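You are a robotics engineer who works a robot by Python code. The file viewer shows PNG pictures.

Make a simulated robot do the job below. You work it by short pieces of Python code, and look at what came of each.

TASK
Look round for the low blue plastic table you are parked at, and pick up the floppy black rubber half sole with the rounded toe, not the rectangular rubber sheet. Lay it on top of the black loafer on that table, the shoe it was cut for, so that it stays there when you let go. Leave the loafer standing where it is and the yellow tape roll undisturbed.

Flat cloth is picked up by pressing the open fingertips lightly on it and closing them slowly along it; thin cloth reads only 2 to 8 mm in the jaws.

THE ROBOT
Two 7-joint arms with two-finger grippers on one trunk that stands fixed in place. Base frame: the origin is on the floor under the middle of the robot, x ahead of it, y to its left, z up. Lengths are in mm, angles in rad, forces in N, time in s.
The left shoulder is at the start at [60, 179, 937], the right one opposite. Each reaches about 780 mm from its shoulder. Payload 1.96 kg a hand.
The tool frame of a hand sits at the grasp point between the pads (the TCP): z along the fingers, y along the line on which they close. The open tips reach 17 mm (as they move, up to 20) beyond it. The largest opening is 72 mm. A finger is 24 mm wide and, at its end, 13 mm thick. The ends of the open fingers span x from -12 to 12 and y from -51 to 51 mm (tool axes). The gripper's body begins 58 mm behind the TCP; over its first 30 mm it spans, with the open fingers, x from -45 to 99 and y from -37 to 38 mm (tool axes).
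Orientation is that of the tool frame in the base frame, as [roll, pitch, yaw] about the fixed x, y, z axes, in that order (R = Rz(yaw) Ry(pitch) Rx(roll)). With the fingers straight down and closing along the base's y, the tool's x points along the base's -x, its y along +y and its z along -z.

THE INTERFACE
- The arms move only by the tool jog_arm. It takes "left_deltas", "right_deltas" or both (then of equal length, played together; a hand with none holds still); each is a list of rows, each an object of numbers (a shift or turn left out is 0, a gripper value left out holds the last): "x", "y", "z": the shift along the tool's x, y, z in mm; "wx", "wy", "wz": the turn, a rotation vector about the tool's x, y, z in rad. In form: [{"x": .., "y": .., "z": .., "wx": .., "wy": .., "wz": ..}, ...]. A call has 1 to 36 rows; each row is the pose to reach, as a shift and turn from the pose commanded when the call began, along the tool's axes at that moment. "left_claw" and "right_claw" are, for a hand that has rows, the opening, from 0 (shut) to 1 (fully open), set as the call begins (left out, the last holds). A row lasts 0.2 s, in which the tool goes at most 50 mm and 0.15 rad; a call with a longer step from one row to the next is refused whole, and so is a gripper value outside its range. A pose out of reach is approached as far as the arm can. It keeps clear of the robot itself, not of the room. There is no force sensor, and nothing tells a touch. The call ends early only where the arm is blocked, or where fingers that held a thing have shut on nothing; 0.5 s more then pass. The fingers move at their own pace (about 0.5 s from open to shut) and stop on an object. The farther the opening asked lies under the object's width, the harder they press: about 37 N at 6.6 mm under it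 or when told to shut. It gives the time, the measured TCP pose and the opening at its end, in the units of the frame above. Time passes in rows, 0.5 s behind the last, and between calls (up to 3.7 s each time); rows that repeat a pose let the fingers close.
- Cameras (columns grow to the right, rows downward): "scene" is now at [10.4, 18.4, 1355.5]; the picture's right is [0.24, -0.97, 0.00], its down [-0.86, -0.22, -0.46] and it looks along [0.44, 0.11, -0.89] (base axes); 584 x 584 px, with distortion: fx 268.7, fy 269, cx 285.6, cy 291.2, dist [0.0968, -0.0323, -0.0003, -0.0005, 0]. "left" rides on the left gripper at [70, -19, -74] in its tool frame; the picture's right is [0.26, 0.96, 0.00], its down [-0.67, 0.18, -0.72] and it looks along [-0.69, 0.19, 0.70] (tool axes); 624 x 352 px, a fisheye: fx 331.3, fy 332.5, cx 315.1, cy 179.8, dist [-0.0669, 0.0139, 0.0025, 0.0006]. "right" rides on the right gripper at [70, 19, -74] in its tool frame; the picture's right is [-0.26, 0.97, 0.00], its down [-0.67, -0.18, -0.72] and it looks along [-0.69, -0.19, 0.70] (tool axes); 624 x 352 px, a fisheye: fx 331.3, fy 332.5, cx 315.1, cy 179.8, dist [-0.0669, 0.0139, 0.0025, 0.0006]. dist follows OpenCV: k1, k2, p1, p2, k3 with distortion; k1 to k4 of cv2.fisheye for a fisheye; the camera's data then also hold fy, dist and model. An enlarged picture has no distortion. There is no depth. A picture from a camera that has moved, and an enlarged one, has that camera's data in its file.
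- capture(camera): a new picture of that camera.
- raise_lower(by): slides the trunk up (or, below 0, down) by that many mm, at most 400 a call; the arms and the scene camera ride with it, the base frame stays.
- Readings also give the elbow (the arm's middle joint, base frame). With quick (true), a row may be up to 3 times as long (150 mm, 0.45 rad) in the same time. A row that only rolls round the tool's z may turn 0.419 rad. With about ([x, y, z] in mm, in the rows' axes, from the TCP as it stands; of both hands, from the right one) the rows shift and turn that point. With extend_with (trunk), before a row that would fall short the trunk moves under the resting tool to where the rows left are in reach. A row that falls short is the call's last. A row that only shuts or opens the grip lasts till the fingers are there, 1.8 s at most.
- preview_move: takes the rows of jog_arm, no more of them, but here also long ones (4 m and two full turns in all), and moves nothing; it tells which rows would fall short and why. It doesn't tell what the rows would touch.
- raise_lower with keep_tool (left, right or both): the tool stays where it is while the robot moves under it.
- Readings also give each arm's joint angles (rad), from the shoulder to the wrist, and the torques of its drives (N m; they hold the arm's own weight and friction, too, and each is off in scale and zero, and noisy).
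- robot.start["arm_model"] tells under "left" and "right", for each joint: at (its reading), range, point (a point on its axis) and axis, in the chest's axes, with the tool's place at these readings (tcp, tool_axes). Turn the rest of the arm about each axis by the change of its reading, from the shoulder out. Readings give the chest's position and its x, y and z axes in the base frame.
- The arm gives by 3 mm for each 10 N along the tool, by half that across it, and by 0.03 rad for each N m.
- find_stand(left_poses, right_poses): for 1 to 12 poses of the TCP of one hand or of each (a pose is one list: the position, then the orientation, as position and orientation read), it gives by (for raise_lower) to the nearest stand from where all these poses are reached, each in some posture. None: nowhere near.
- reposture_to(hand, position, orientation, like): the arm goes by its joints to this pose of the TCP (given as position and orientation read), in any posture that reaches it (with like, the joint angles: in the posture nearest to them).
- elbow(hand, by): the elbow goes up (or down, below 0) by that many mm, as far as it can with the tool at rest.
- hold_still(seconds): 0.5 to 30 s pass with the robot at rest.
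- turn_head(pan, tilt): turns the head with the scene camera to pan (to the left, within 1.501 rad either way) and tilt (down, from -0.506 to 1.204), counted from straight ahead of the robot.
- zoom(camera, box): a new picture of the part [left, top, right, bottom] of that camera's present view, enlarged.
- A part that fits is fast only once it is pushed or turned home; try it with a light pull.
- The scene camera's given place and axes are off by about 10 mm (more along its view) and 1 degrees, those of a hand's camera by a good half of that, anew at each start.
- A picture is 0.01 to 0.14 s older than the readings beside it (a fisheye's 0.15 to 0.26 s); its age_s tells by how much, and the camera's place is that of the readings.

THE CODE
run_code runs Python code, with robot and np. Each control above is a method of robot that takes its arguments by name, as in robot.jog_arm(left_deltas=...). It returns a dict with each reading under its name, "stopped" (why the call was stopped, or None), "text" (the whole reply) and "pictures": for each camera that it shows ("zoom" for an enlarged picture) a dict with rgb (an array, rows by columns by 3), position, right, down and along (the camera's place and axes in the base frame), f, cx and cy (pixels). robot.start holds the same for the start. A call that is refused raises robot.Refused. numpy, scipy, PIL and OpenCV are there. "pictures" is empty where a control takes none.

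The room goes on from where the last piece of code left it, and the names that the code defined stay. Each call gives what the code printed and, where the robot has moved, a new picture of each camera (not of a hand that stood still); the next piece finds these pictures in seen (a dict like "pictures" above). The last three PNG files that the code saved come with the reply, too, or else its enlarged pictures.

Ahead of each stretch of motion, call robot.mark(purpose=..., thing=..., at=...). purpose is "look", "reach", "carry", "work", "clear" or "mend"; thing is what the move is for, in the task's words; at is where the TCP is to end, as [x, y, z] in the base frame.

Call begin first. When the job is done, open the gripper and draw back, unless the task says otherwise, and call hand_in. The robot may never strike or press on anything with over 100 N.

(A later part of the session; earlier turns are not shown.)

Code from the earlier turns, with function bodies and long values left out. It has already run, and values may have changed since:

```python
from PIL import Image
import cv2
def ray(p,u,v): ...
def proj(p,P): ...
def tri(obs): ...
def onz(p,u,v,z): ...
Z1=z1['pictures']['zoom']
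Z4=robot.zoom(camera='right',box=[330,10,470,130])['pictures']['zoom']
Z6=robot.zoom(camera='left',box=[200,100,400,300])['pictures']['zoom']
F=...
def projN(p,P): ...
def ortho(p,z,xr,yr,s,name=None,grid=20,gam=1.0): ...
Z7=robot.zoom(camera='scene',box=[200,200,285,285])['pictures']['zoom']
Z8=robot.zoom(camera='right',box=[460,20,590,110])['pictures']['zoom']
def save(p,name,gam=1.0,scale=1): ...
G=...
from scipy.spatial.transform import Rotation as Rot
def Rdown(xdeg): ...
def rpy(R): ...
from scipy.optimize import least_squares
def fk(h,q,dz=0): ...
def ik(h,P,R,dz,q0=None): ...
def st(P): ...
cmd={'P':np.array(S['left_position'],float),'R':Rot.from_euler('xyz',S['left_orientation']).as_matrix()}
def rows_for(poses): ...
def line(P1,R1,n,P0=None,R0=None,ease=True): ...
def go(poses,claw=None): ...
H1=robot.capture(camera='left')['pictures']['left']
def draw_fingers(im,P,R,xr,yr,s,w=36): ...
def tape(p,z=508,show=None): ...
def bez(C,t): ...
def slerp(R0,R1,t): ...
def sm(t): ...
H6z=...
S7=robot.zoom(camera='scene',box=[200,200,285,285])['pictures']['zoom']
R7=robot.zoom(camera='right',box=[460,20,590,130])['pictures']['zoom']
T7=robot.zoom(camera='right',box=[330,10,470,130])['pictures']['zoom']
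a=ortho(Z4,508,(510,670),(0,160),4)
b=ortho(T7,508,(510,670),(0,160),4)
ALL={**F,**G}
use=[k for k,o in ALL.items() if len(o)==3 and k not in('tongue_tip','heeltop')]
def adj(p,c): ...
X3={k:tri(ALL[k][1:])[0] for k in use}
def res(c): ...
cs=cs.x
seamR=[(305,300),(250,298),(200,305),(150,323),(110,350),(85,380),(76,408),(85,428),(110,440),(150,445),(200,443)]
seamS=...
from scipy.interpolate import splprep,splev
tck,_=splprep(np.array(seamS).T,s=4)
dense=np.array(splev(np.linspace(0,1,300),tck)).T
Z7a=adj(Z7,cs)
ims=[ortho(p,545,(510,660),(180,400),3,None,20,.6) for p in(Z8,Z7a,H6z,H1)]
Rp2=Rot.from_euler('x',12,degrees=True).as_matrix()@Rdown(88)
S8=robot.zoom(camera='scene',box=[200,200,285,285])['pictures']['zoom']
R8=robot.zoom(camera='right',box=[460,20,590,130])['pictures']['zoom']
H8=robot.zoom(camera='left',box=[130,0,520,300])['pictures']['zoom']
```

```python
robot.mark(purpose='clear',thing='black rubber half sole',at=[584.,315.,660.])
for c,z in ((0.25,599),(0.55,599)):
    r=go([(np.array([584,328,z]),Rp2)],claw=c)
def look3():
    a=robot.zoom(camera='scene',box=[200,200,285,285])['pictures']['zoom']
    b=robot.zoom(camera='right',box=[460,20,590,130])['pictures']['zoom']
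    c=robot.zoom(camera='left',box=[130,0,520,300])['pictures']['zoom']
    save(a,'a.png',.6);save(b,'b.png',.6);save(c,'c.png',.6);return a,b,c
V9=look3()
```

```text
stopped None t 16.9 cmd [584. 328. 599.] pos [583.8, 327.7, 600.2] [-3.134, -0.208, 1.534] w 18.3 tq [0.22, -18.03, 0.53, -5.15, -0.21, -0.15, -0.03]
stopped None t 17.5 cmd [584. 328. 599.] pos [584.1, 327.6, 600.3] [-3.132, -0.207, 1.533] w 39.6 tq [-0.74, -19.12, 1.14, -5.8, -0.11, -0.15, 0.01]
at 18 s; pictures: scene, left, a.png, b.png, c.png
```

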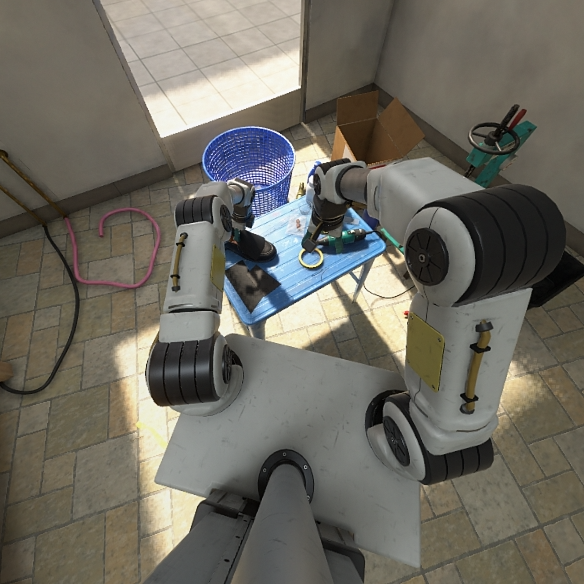

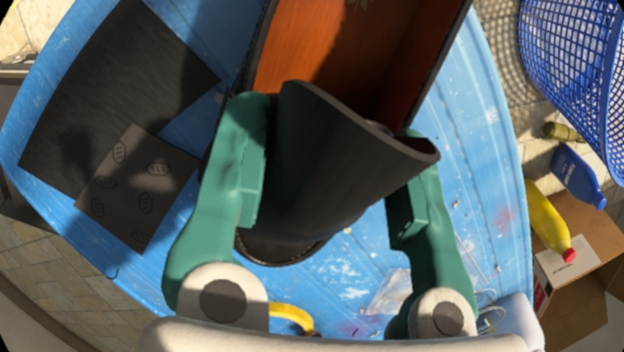

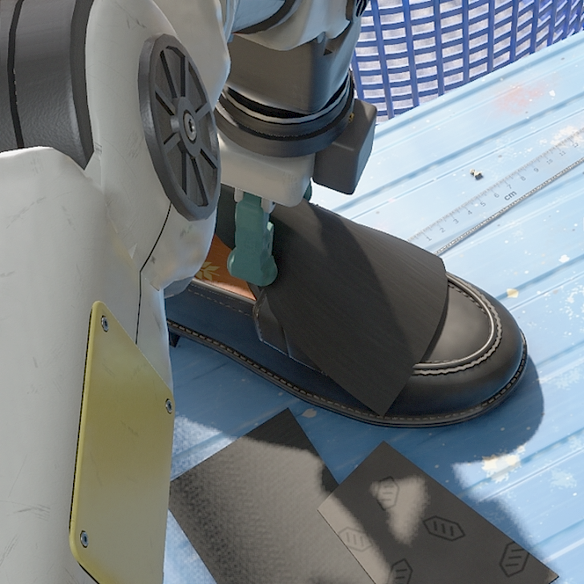

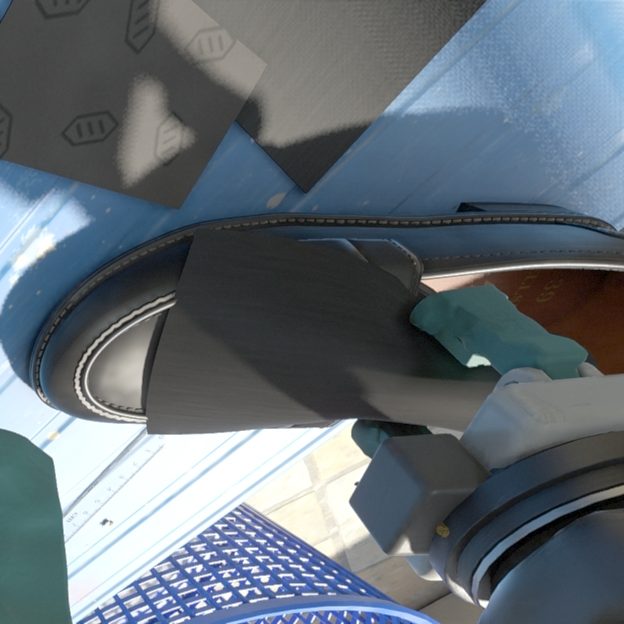

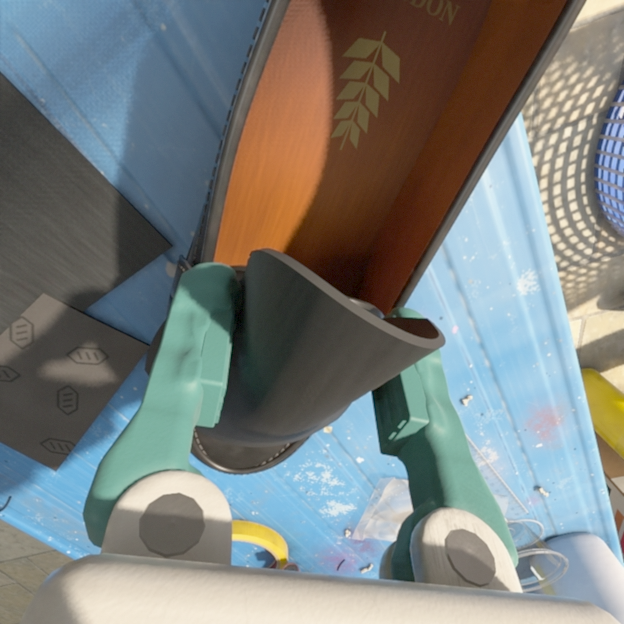

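```python
r=go([(np.array([584,329,597.]),Rp2)],claw=0.78)
r=go([(np.array([584,330,594.]),Rp2)],claw=1.0)
V10=look3()
```

```text
stopped None t 18.2 cmd [584. 329. 597.] pos [583.4, 328.8, 597.2] [-3.139, -0.207, 1.535] w 56.8 tq [-0.83, -19.27, 1.2, -5.66, -0.11, -0.2, 0.04]
stopped None t 19.0 cmd [584. 330. 594.] pos [583.8, 329.7, 593.9] [-3.137, -0.207, 1.535] w 71.6 tq [-0.89, -19.16, 1.19, -5.6, -0.12, -0.13, 0.03]
at 19 s; pictures: scene, left, a.png, b.png, c.png
```

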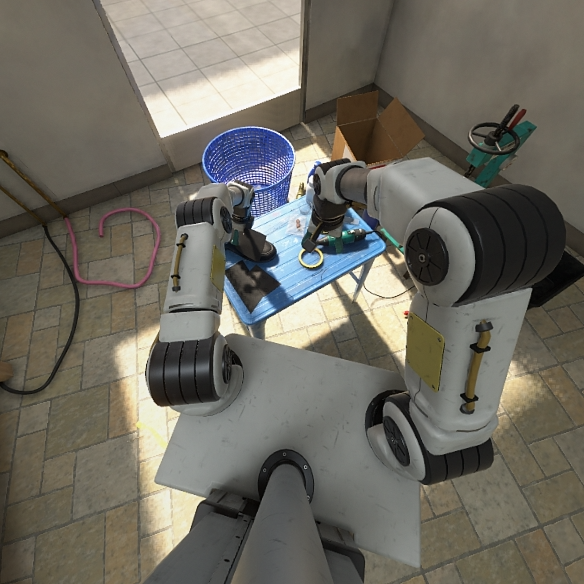

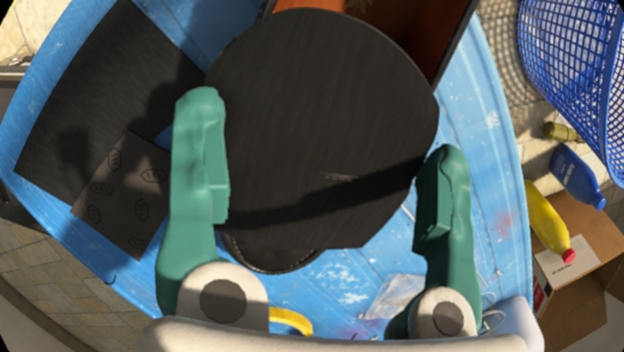

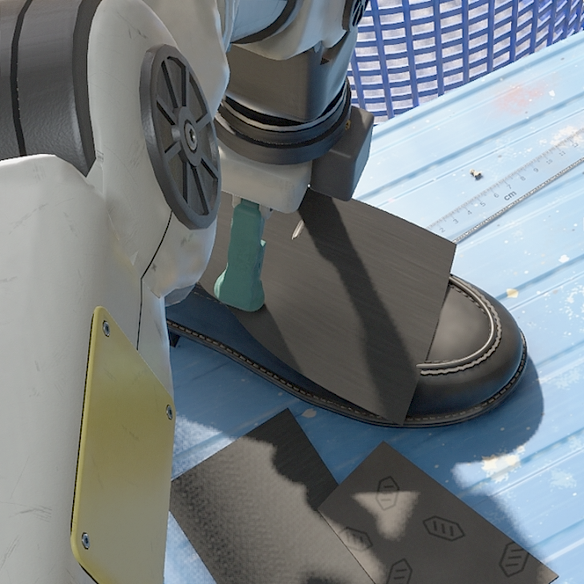

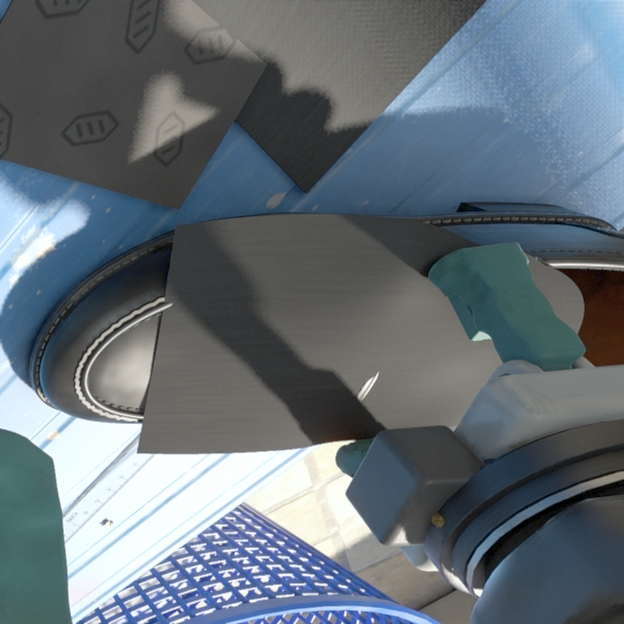

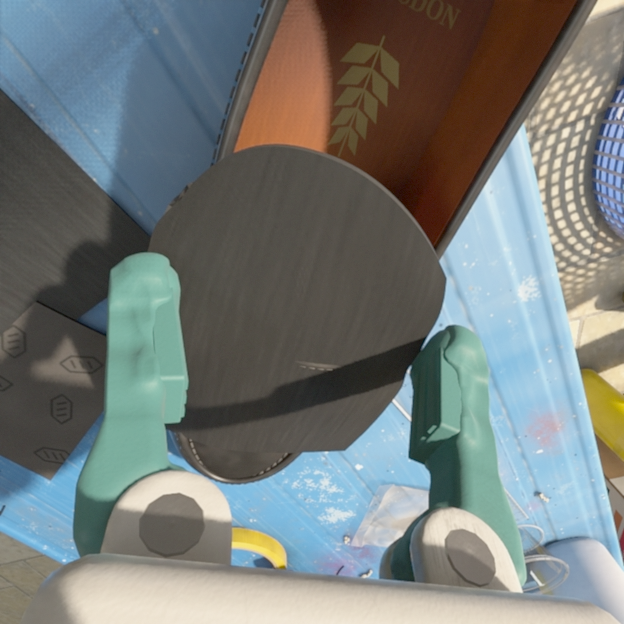

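```python
robot.mark(purpose='clear',thing='black rubber half sole',at=[584.,319.,645.])
r=go(line([584,319,645],Rp2,5))
V11=look3()
```

```text
stopped None t 20.7 cmd [584. 319. 645.] pos [584.4, 319.4, 645.0] [-3.139, -0.207, 1.535] w 71.6 tq [-0.44, -18.55, 1.35, -6.16, -0.08, -0.02, -0.05]
at 21 s; pictures: scene, left, a.png, b.png, c.png
```

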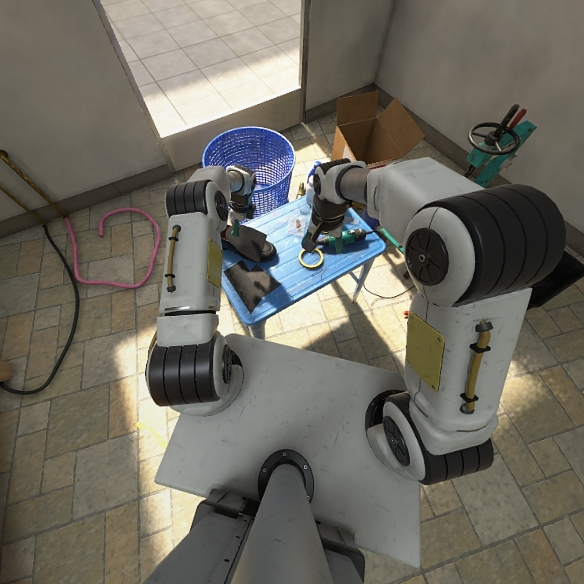

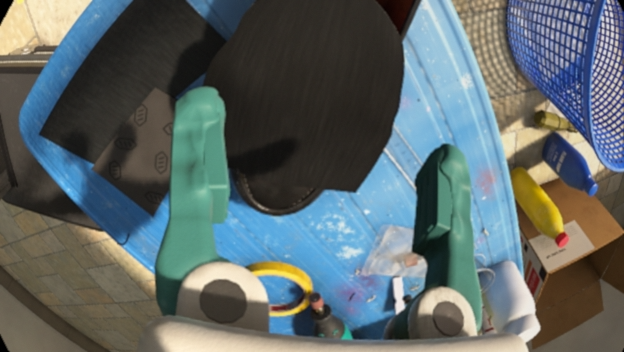

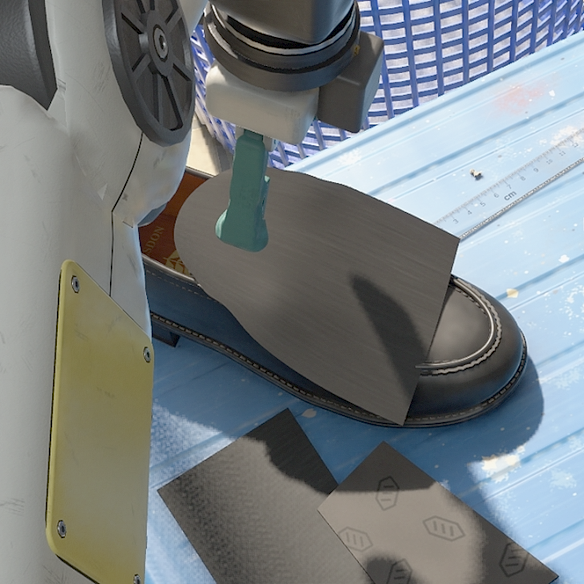

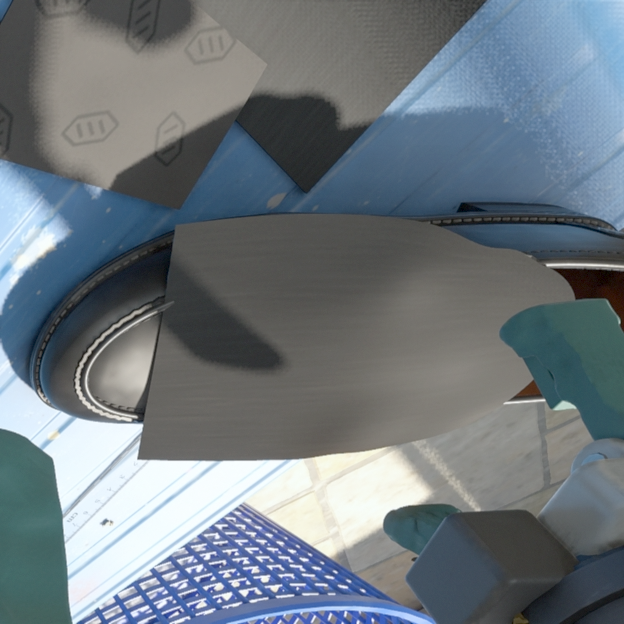

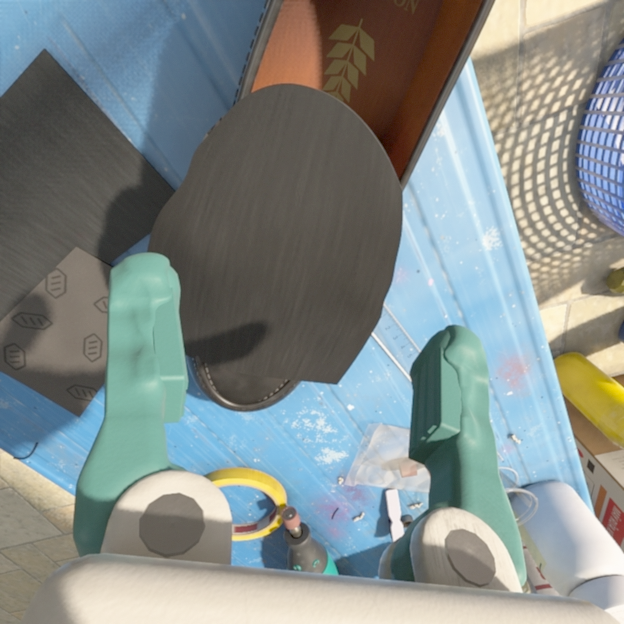

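```python
c_now=np.array([592.5,65.0,0]);c_old=np.array([577.6,70.4,0]);u=(c_old-c_now);u/=np.linalg.norm(u)
Rm=Rdown(np.degrees(np.arctan2(u[1],u[0])))
Pm=c_now+u*10+Rm[:,1]*43+np.array([2,-1,519.5]);print(Pm,u)
P0=cmd['P'].copy();R0=cmd['R'].copy()
C=[P0,[580,200,650],[Pm[0]-8,Pm[1],650],[Pm[0],Pm[1],585],Pm]
n=18
path=[(bez(C,sm(i/n)),slerp(R0,Rm,sm(i/n/0.8))) for i in range(1,n+1)]
print(np.array([p for p,_ in path]).round())
pv=robot.preview_move(left_deltas=rows_for(path+[(Pm+u*34,Rm)]))['text'];print(pv)
if 'every row' in pv:
    robot.mark(purpose='mend',thing='yellow tape roll',at=[float(a) for a in Pm+u*32])
    r=go(path)
    H12=robot.zoom(camera='left',box=[80,0,360,230])['pictures']['zoom']
    R12=robot.zoom(camera='right',box=[330,10,470,130])['pictures']['zoom']
    S12=robot.zoom(camera='scene',box=[240,210,340,310])['pictures']['zoom']
```

```text
[599.74975993 107.83423343 519.5       ] [-0.94016133  0.34072961  0.        ]
[[584. 315. 645.]
 [584. 303. 646.]
 [583. 285. 646.]
 [583. 262. 647.]
 [584. 237. 646.]
 [585. 210. 645.]
 [587. 185. 641.]
 [589. 163. 634.]
 [591. 144. 625.]
 [593. 130. 613.]
 [595. 120. 599.]
 [597. 114. 583.]
 [598. 110. 567.]
 [599. 109. 552.]
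 [599. 108. 539.]
 [600. 108. 528.]
 [600. 108. 522.]
 [600. 108. 520.]]
left hand would fall short: row 17, 18 (row 17: joint 6 at its end (1 is at the shoulder); short by 8.0 mm and 0.0 rad; another posture of the arm reaches the last pose; with extend_with the robot looks for a place from which the rows are in reach)
at 21 s; pictures: scene
```

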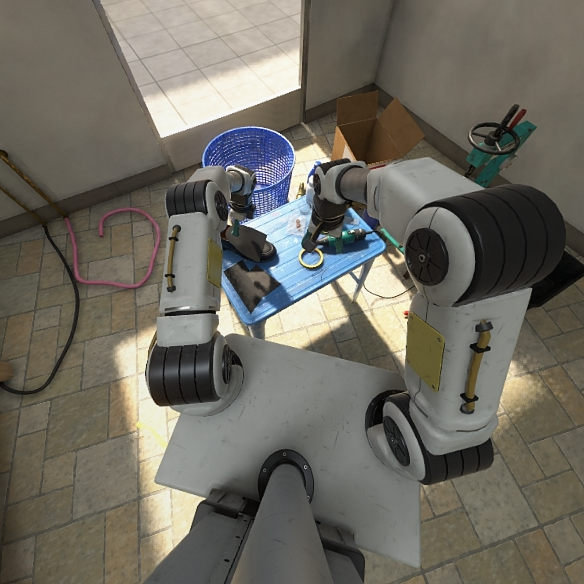

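```python
Rm0=Rdown(np.degrees(np.arctan2(u[1],u[0])))
Rm=Rm0@Rot.from_euler('y',-8,degrees=True).as_matrix();print(Rm[:,2])
tip=c_now+u*13+np.array([2,-1,503.5])
Pm=tip+Rm[:,1]*43-Rm[:,2]*17;print(Pm)
C=[P0,[575,200,650],[Pm[0]-12,Pm[1],650],[Pm[0]-4,Pm[1],585],Pm]
n=18
path=[(bez(C,sm(i/n)),slerp(R0,Rm,sm(i/n/0.8))) for i in range(1,n+1)]
pv=robot.preview_move(left_deltas=rows_for(path+[(Pm+u*32,Rm)]))['text'];print(pv)
if 'every row' in pv:
    robot.mark(purpose='mend',thing='yellow tape roll',at=[float(a) for a in Pm+u*29])
    r=go(path)
    H12=robot.zoom(camera='left',box=[80,0,360,230])['pictures']['zoom']
    R12=robot.zoom(camera='right',box=[330,10,470,130])['pictures']['zoom']
    S12=robot.zoom(camera='scene',box=[240,210,340,310])['pictures']['zoom']
```

```text
[ 0.13084517 -0.0474204  -0.99026807]
[594.70490807 109.66256901 520.33455717]
every row is in reach
stopped None t 25.2 cmd [594.7 109.7 520.3] pos [595.9, 109.9, 521.5] [-3.139, 0.145, 2.795] w 71.6 tq [-0.41, -18.46, 0.98, -5.44, 0.09, -0.26, -0.06]
at 25 s; pictures: scene, left, 079_zoom.png, 080_zoom.png, 081_zoom.png
```

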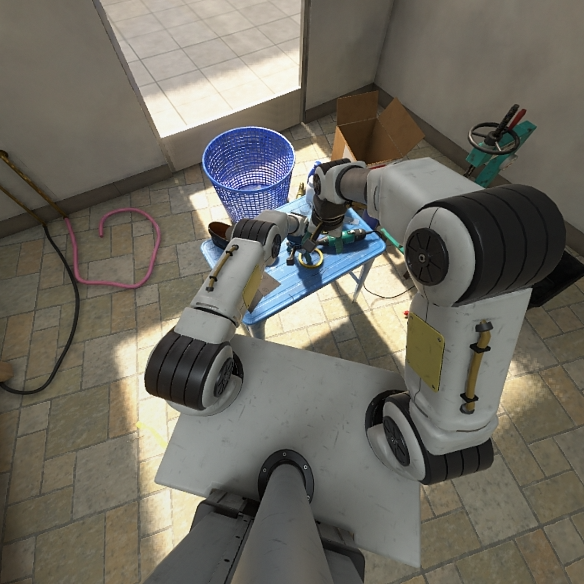

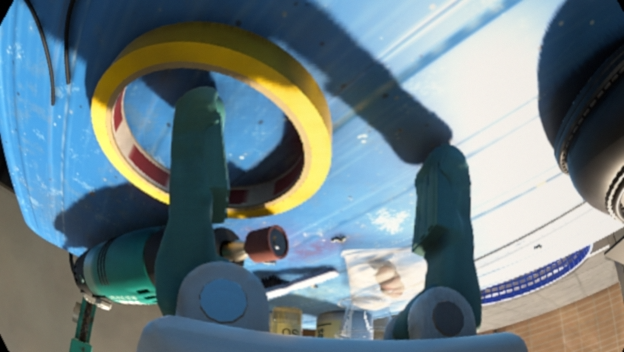

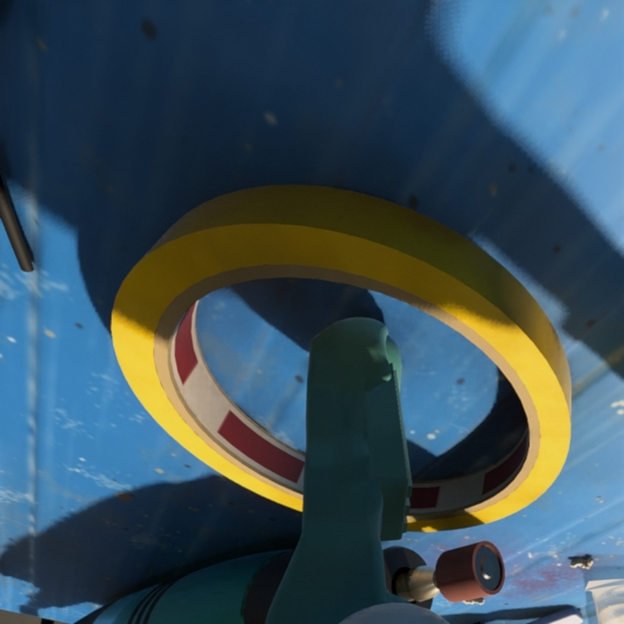

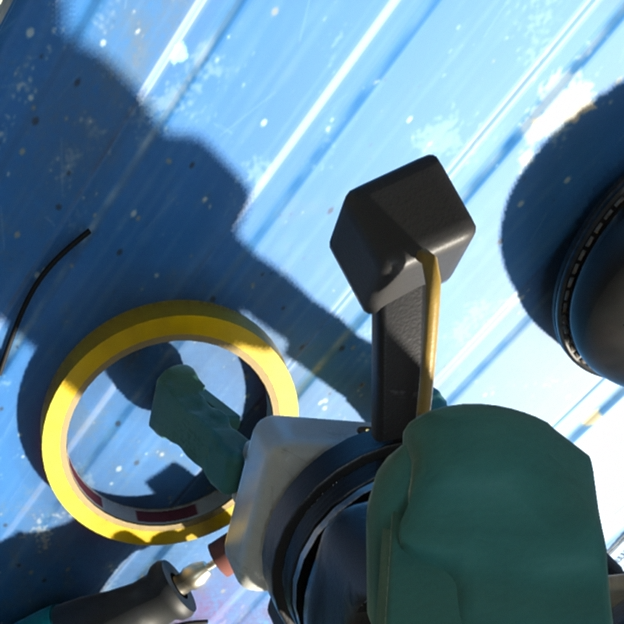

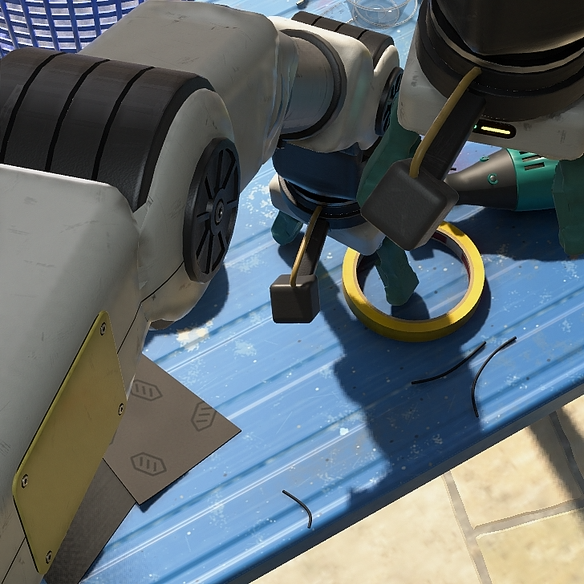

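```python
f=onz(R12,176,366,507);gap=37.3-(f-c_now)@u;print(f,gap)
d=float(np.clip(gap,9,14))+16
r=go(line(Pm+u*d+[0,0,-0.7],Rm,7))
R13=robot.zoom(camera='right',box=[330,10,470,130])['pictures']['zoom']
def circ(im,c):
    cv2.circle(im,(int((160-c[1])*4),int((670-c[0])*4)),int(46.7*4),(255,0,0),1);return im
a=circ(ortho(Z4,508,(510,670),(0,160),4),c_old);b=circ(ortho(R13,508,(510,670),(0,160),4),c_old)
Image.fromarray(np.hstack([a,b])).save('c.png')
```

```text
[568.2  73.2 507. ] 11.660096796163518
stopped None t 27.0 cmd [568.7 119.1 519.6] pos [569.1, 119.5, 520.5] [-3.139, 0.145, 2.795] w 71.6 tq [-0.47, -17.74, 1.08, -5.02, 0.09, -0.24, -0.04]
at 27 s; pictures: scene, left, c.png
```

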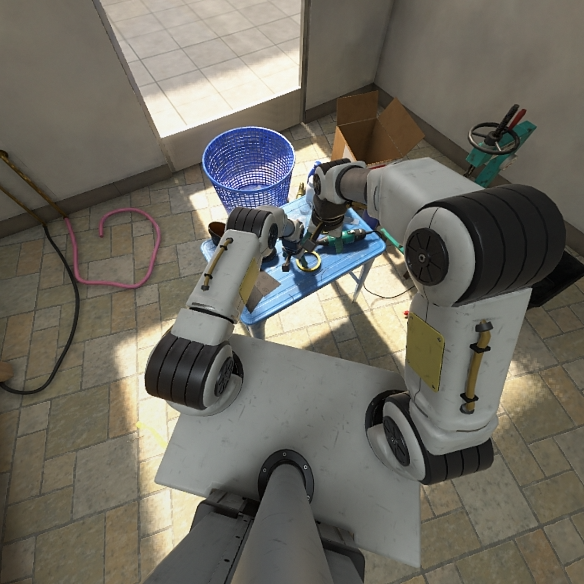

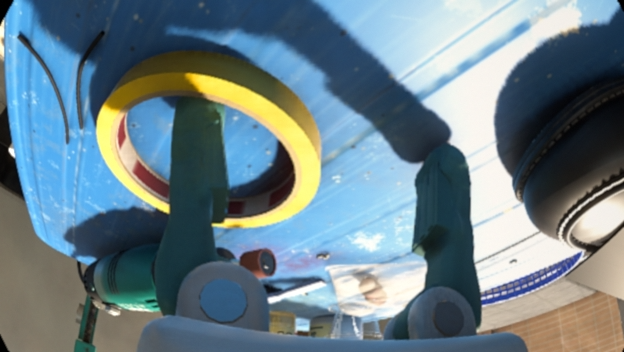

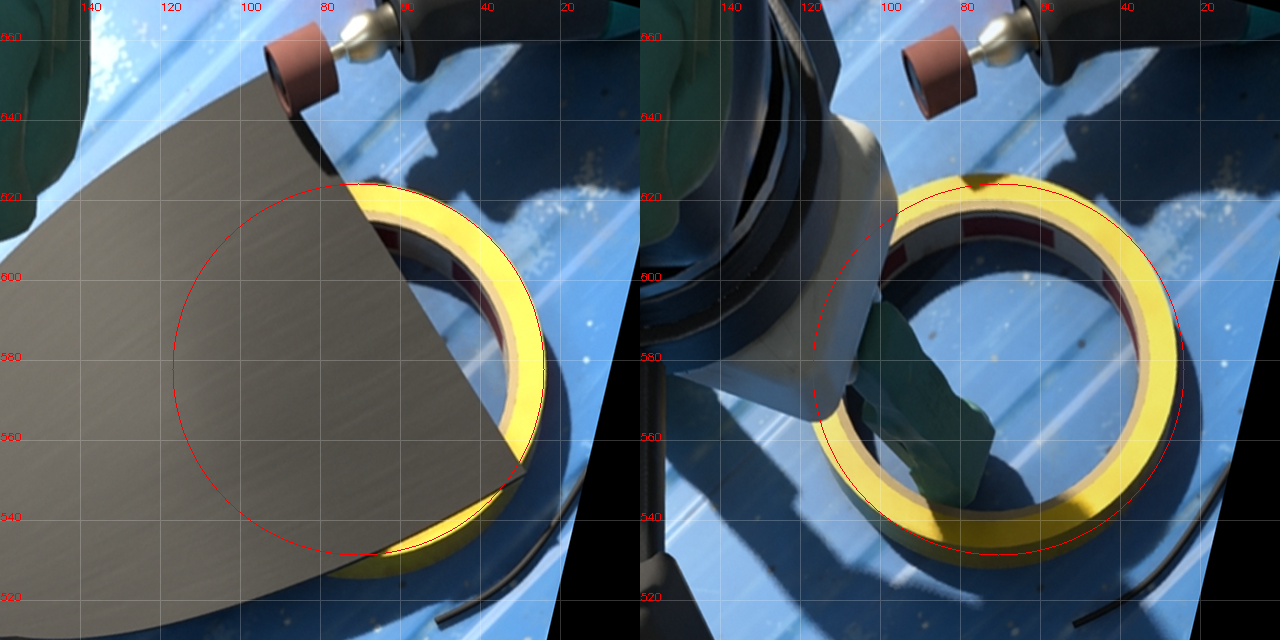

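```python
P0=cmd['P'].copy();R0=cmd['R'].copy();Pe=np.array([430,215,700.])
C=[P0,P0-u*14+[0,0,35],P0+[0,0,120],[500,170,690],Pe]
n=13
path=[(bez(C,sm(i/n)),slerp(R0,Rdown(175),sm((i/n-.3)/.7))) for i in range(1,n+1)]
print(np.array([p for p,_ in path]).round())
pv=robot.preview_move(left_deltas=rows_for(path))['text'];print(pv)
if 'every row' in pv:
    robot.mark(purpose='clear',thing='yellow tape roll',at=[float(a) for a in Pe])
    r=go(path)
    E1=robot.zoom(camera='scene',box=[195,180,395,380])['pictures']['zoom']
    E2=robot.zoom(camera='right',box=[460,20,590,130])['pictures']['zoom']
    E3=robot.zoom(camera='right',box=[330,10,470,130])['pictures']['zoom']
    E4=robot.zoom(camera='left',box=[280,60,520,300])['pictures']['zoom']
    Image.fromarray(np.hstack([Z1['rgb'],E1['rgb']]).astype(np.uint8)).save('a.png')
    Image.fromarray(np.hstack([V11[1]['rgb'],E2['rgb'],E4['rgb']]).astype(np.uint8)).save('b.png')
    Image.fromarray(circ(ortho(E3,508,(510,670),(0,160),4),c_old)).save('c.png')
```

```text
[[570. 119. 522.]
 [571. 118. 530.]
 [573. 118. 543.]
 [571. 119. 563.]
 [566. 123. 587.]
 [554. 131. 614.]
 [537. 143. 640.]
 [515. 158. 662.]
 [491. 175. 679.]
 [467. 191. 690.]
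 [448. 203. 696.]
 [435. 212. 699.]
 [430. 215. 700.]]
every row is in reach
stopped None t 30.0 cmd [430. 215. 700.] pos [430.2, 215.2, 700.4] [-3.138, 0.004, 3.056] w 71.6 tq [-0.84, -12.33, 0.25, -4.72, 0.01, -0.04, 0.0]
at 30 s; pictures: scene, left, a.png, b.png, c.png
```

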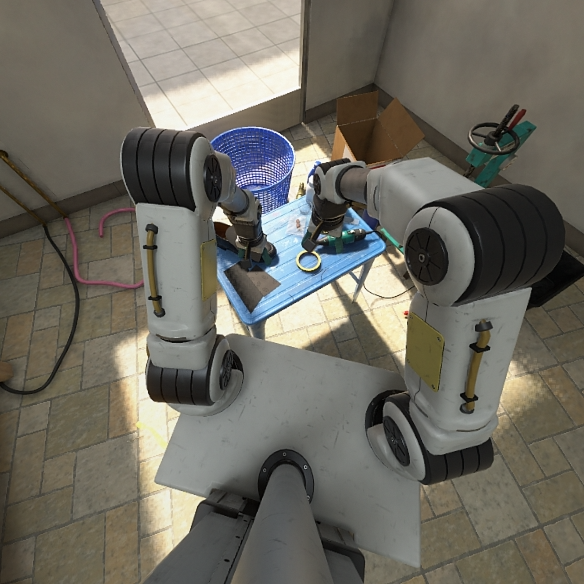

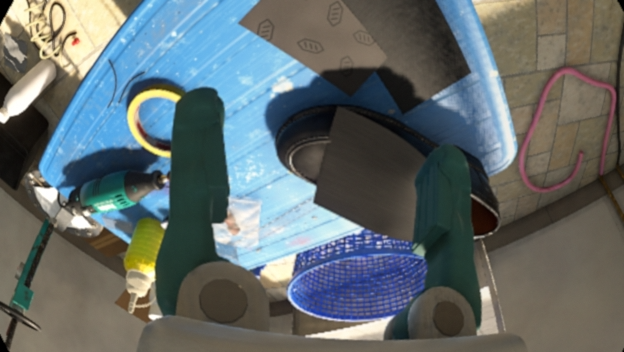

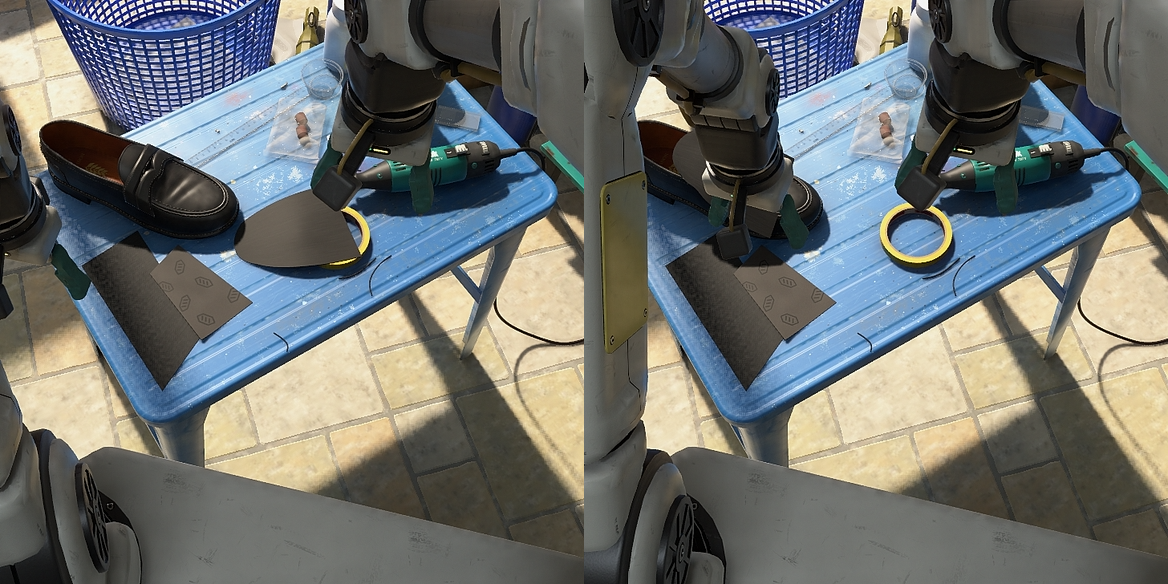

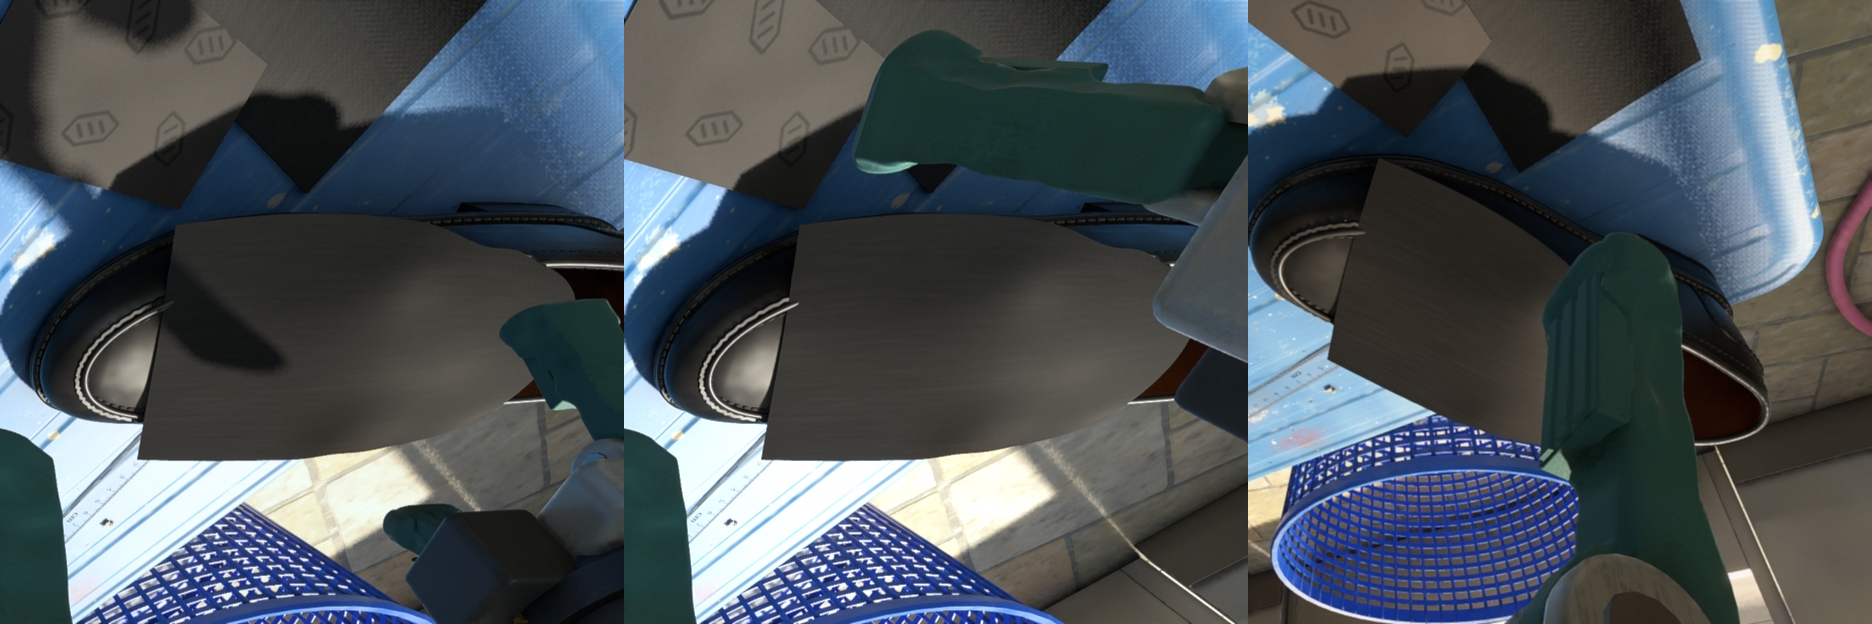

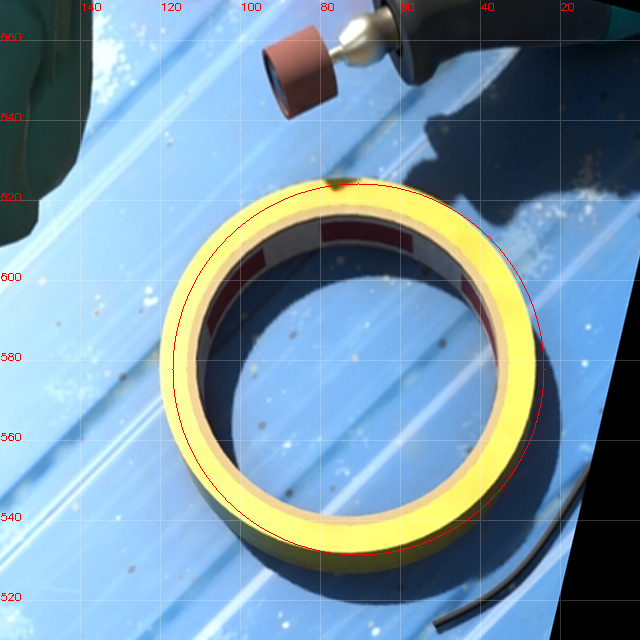

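Request:
hand_in()

```text
Handed in.
```

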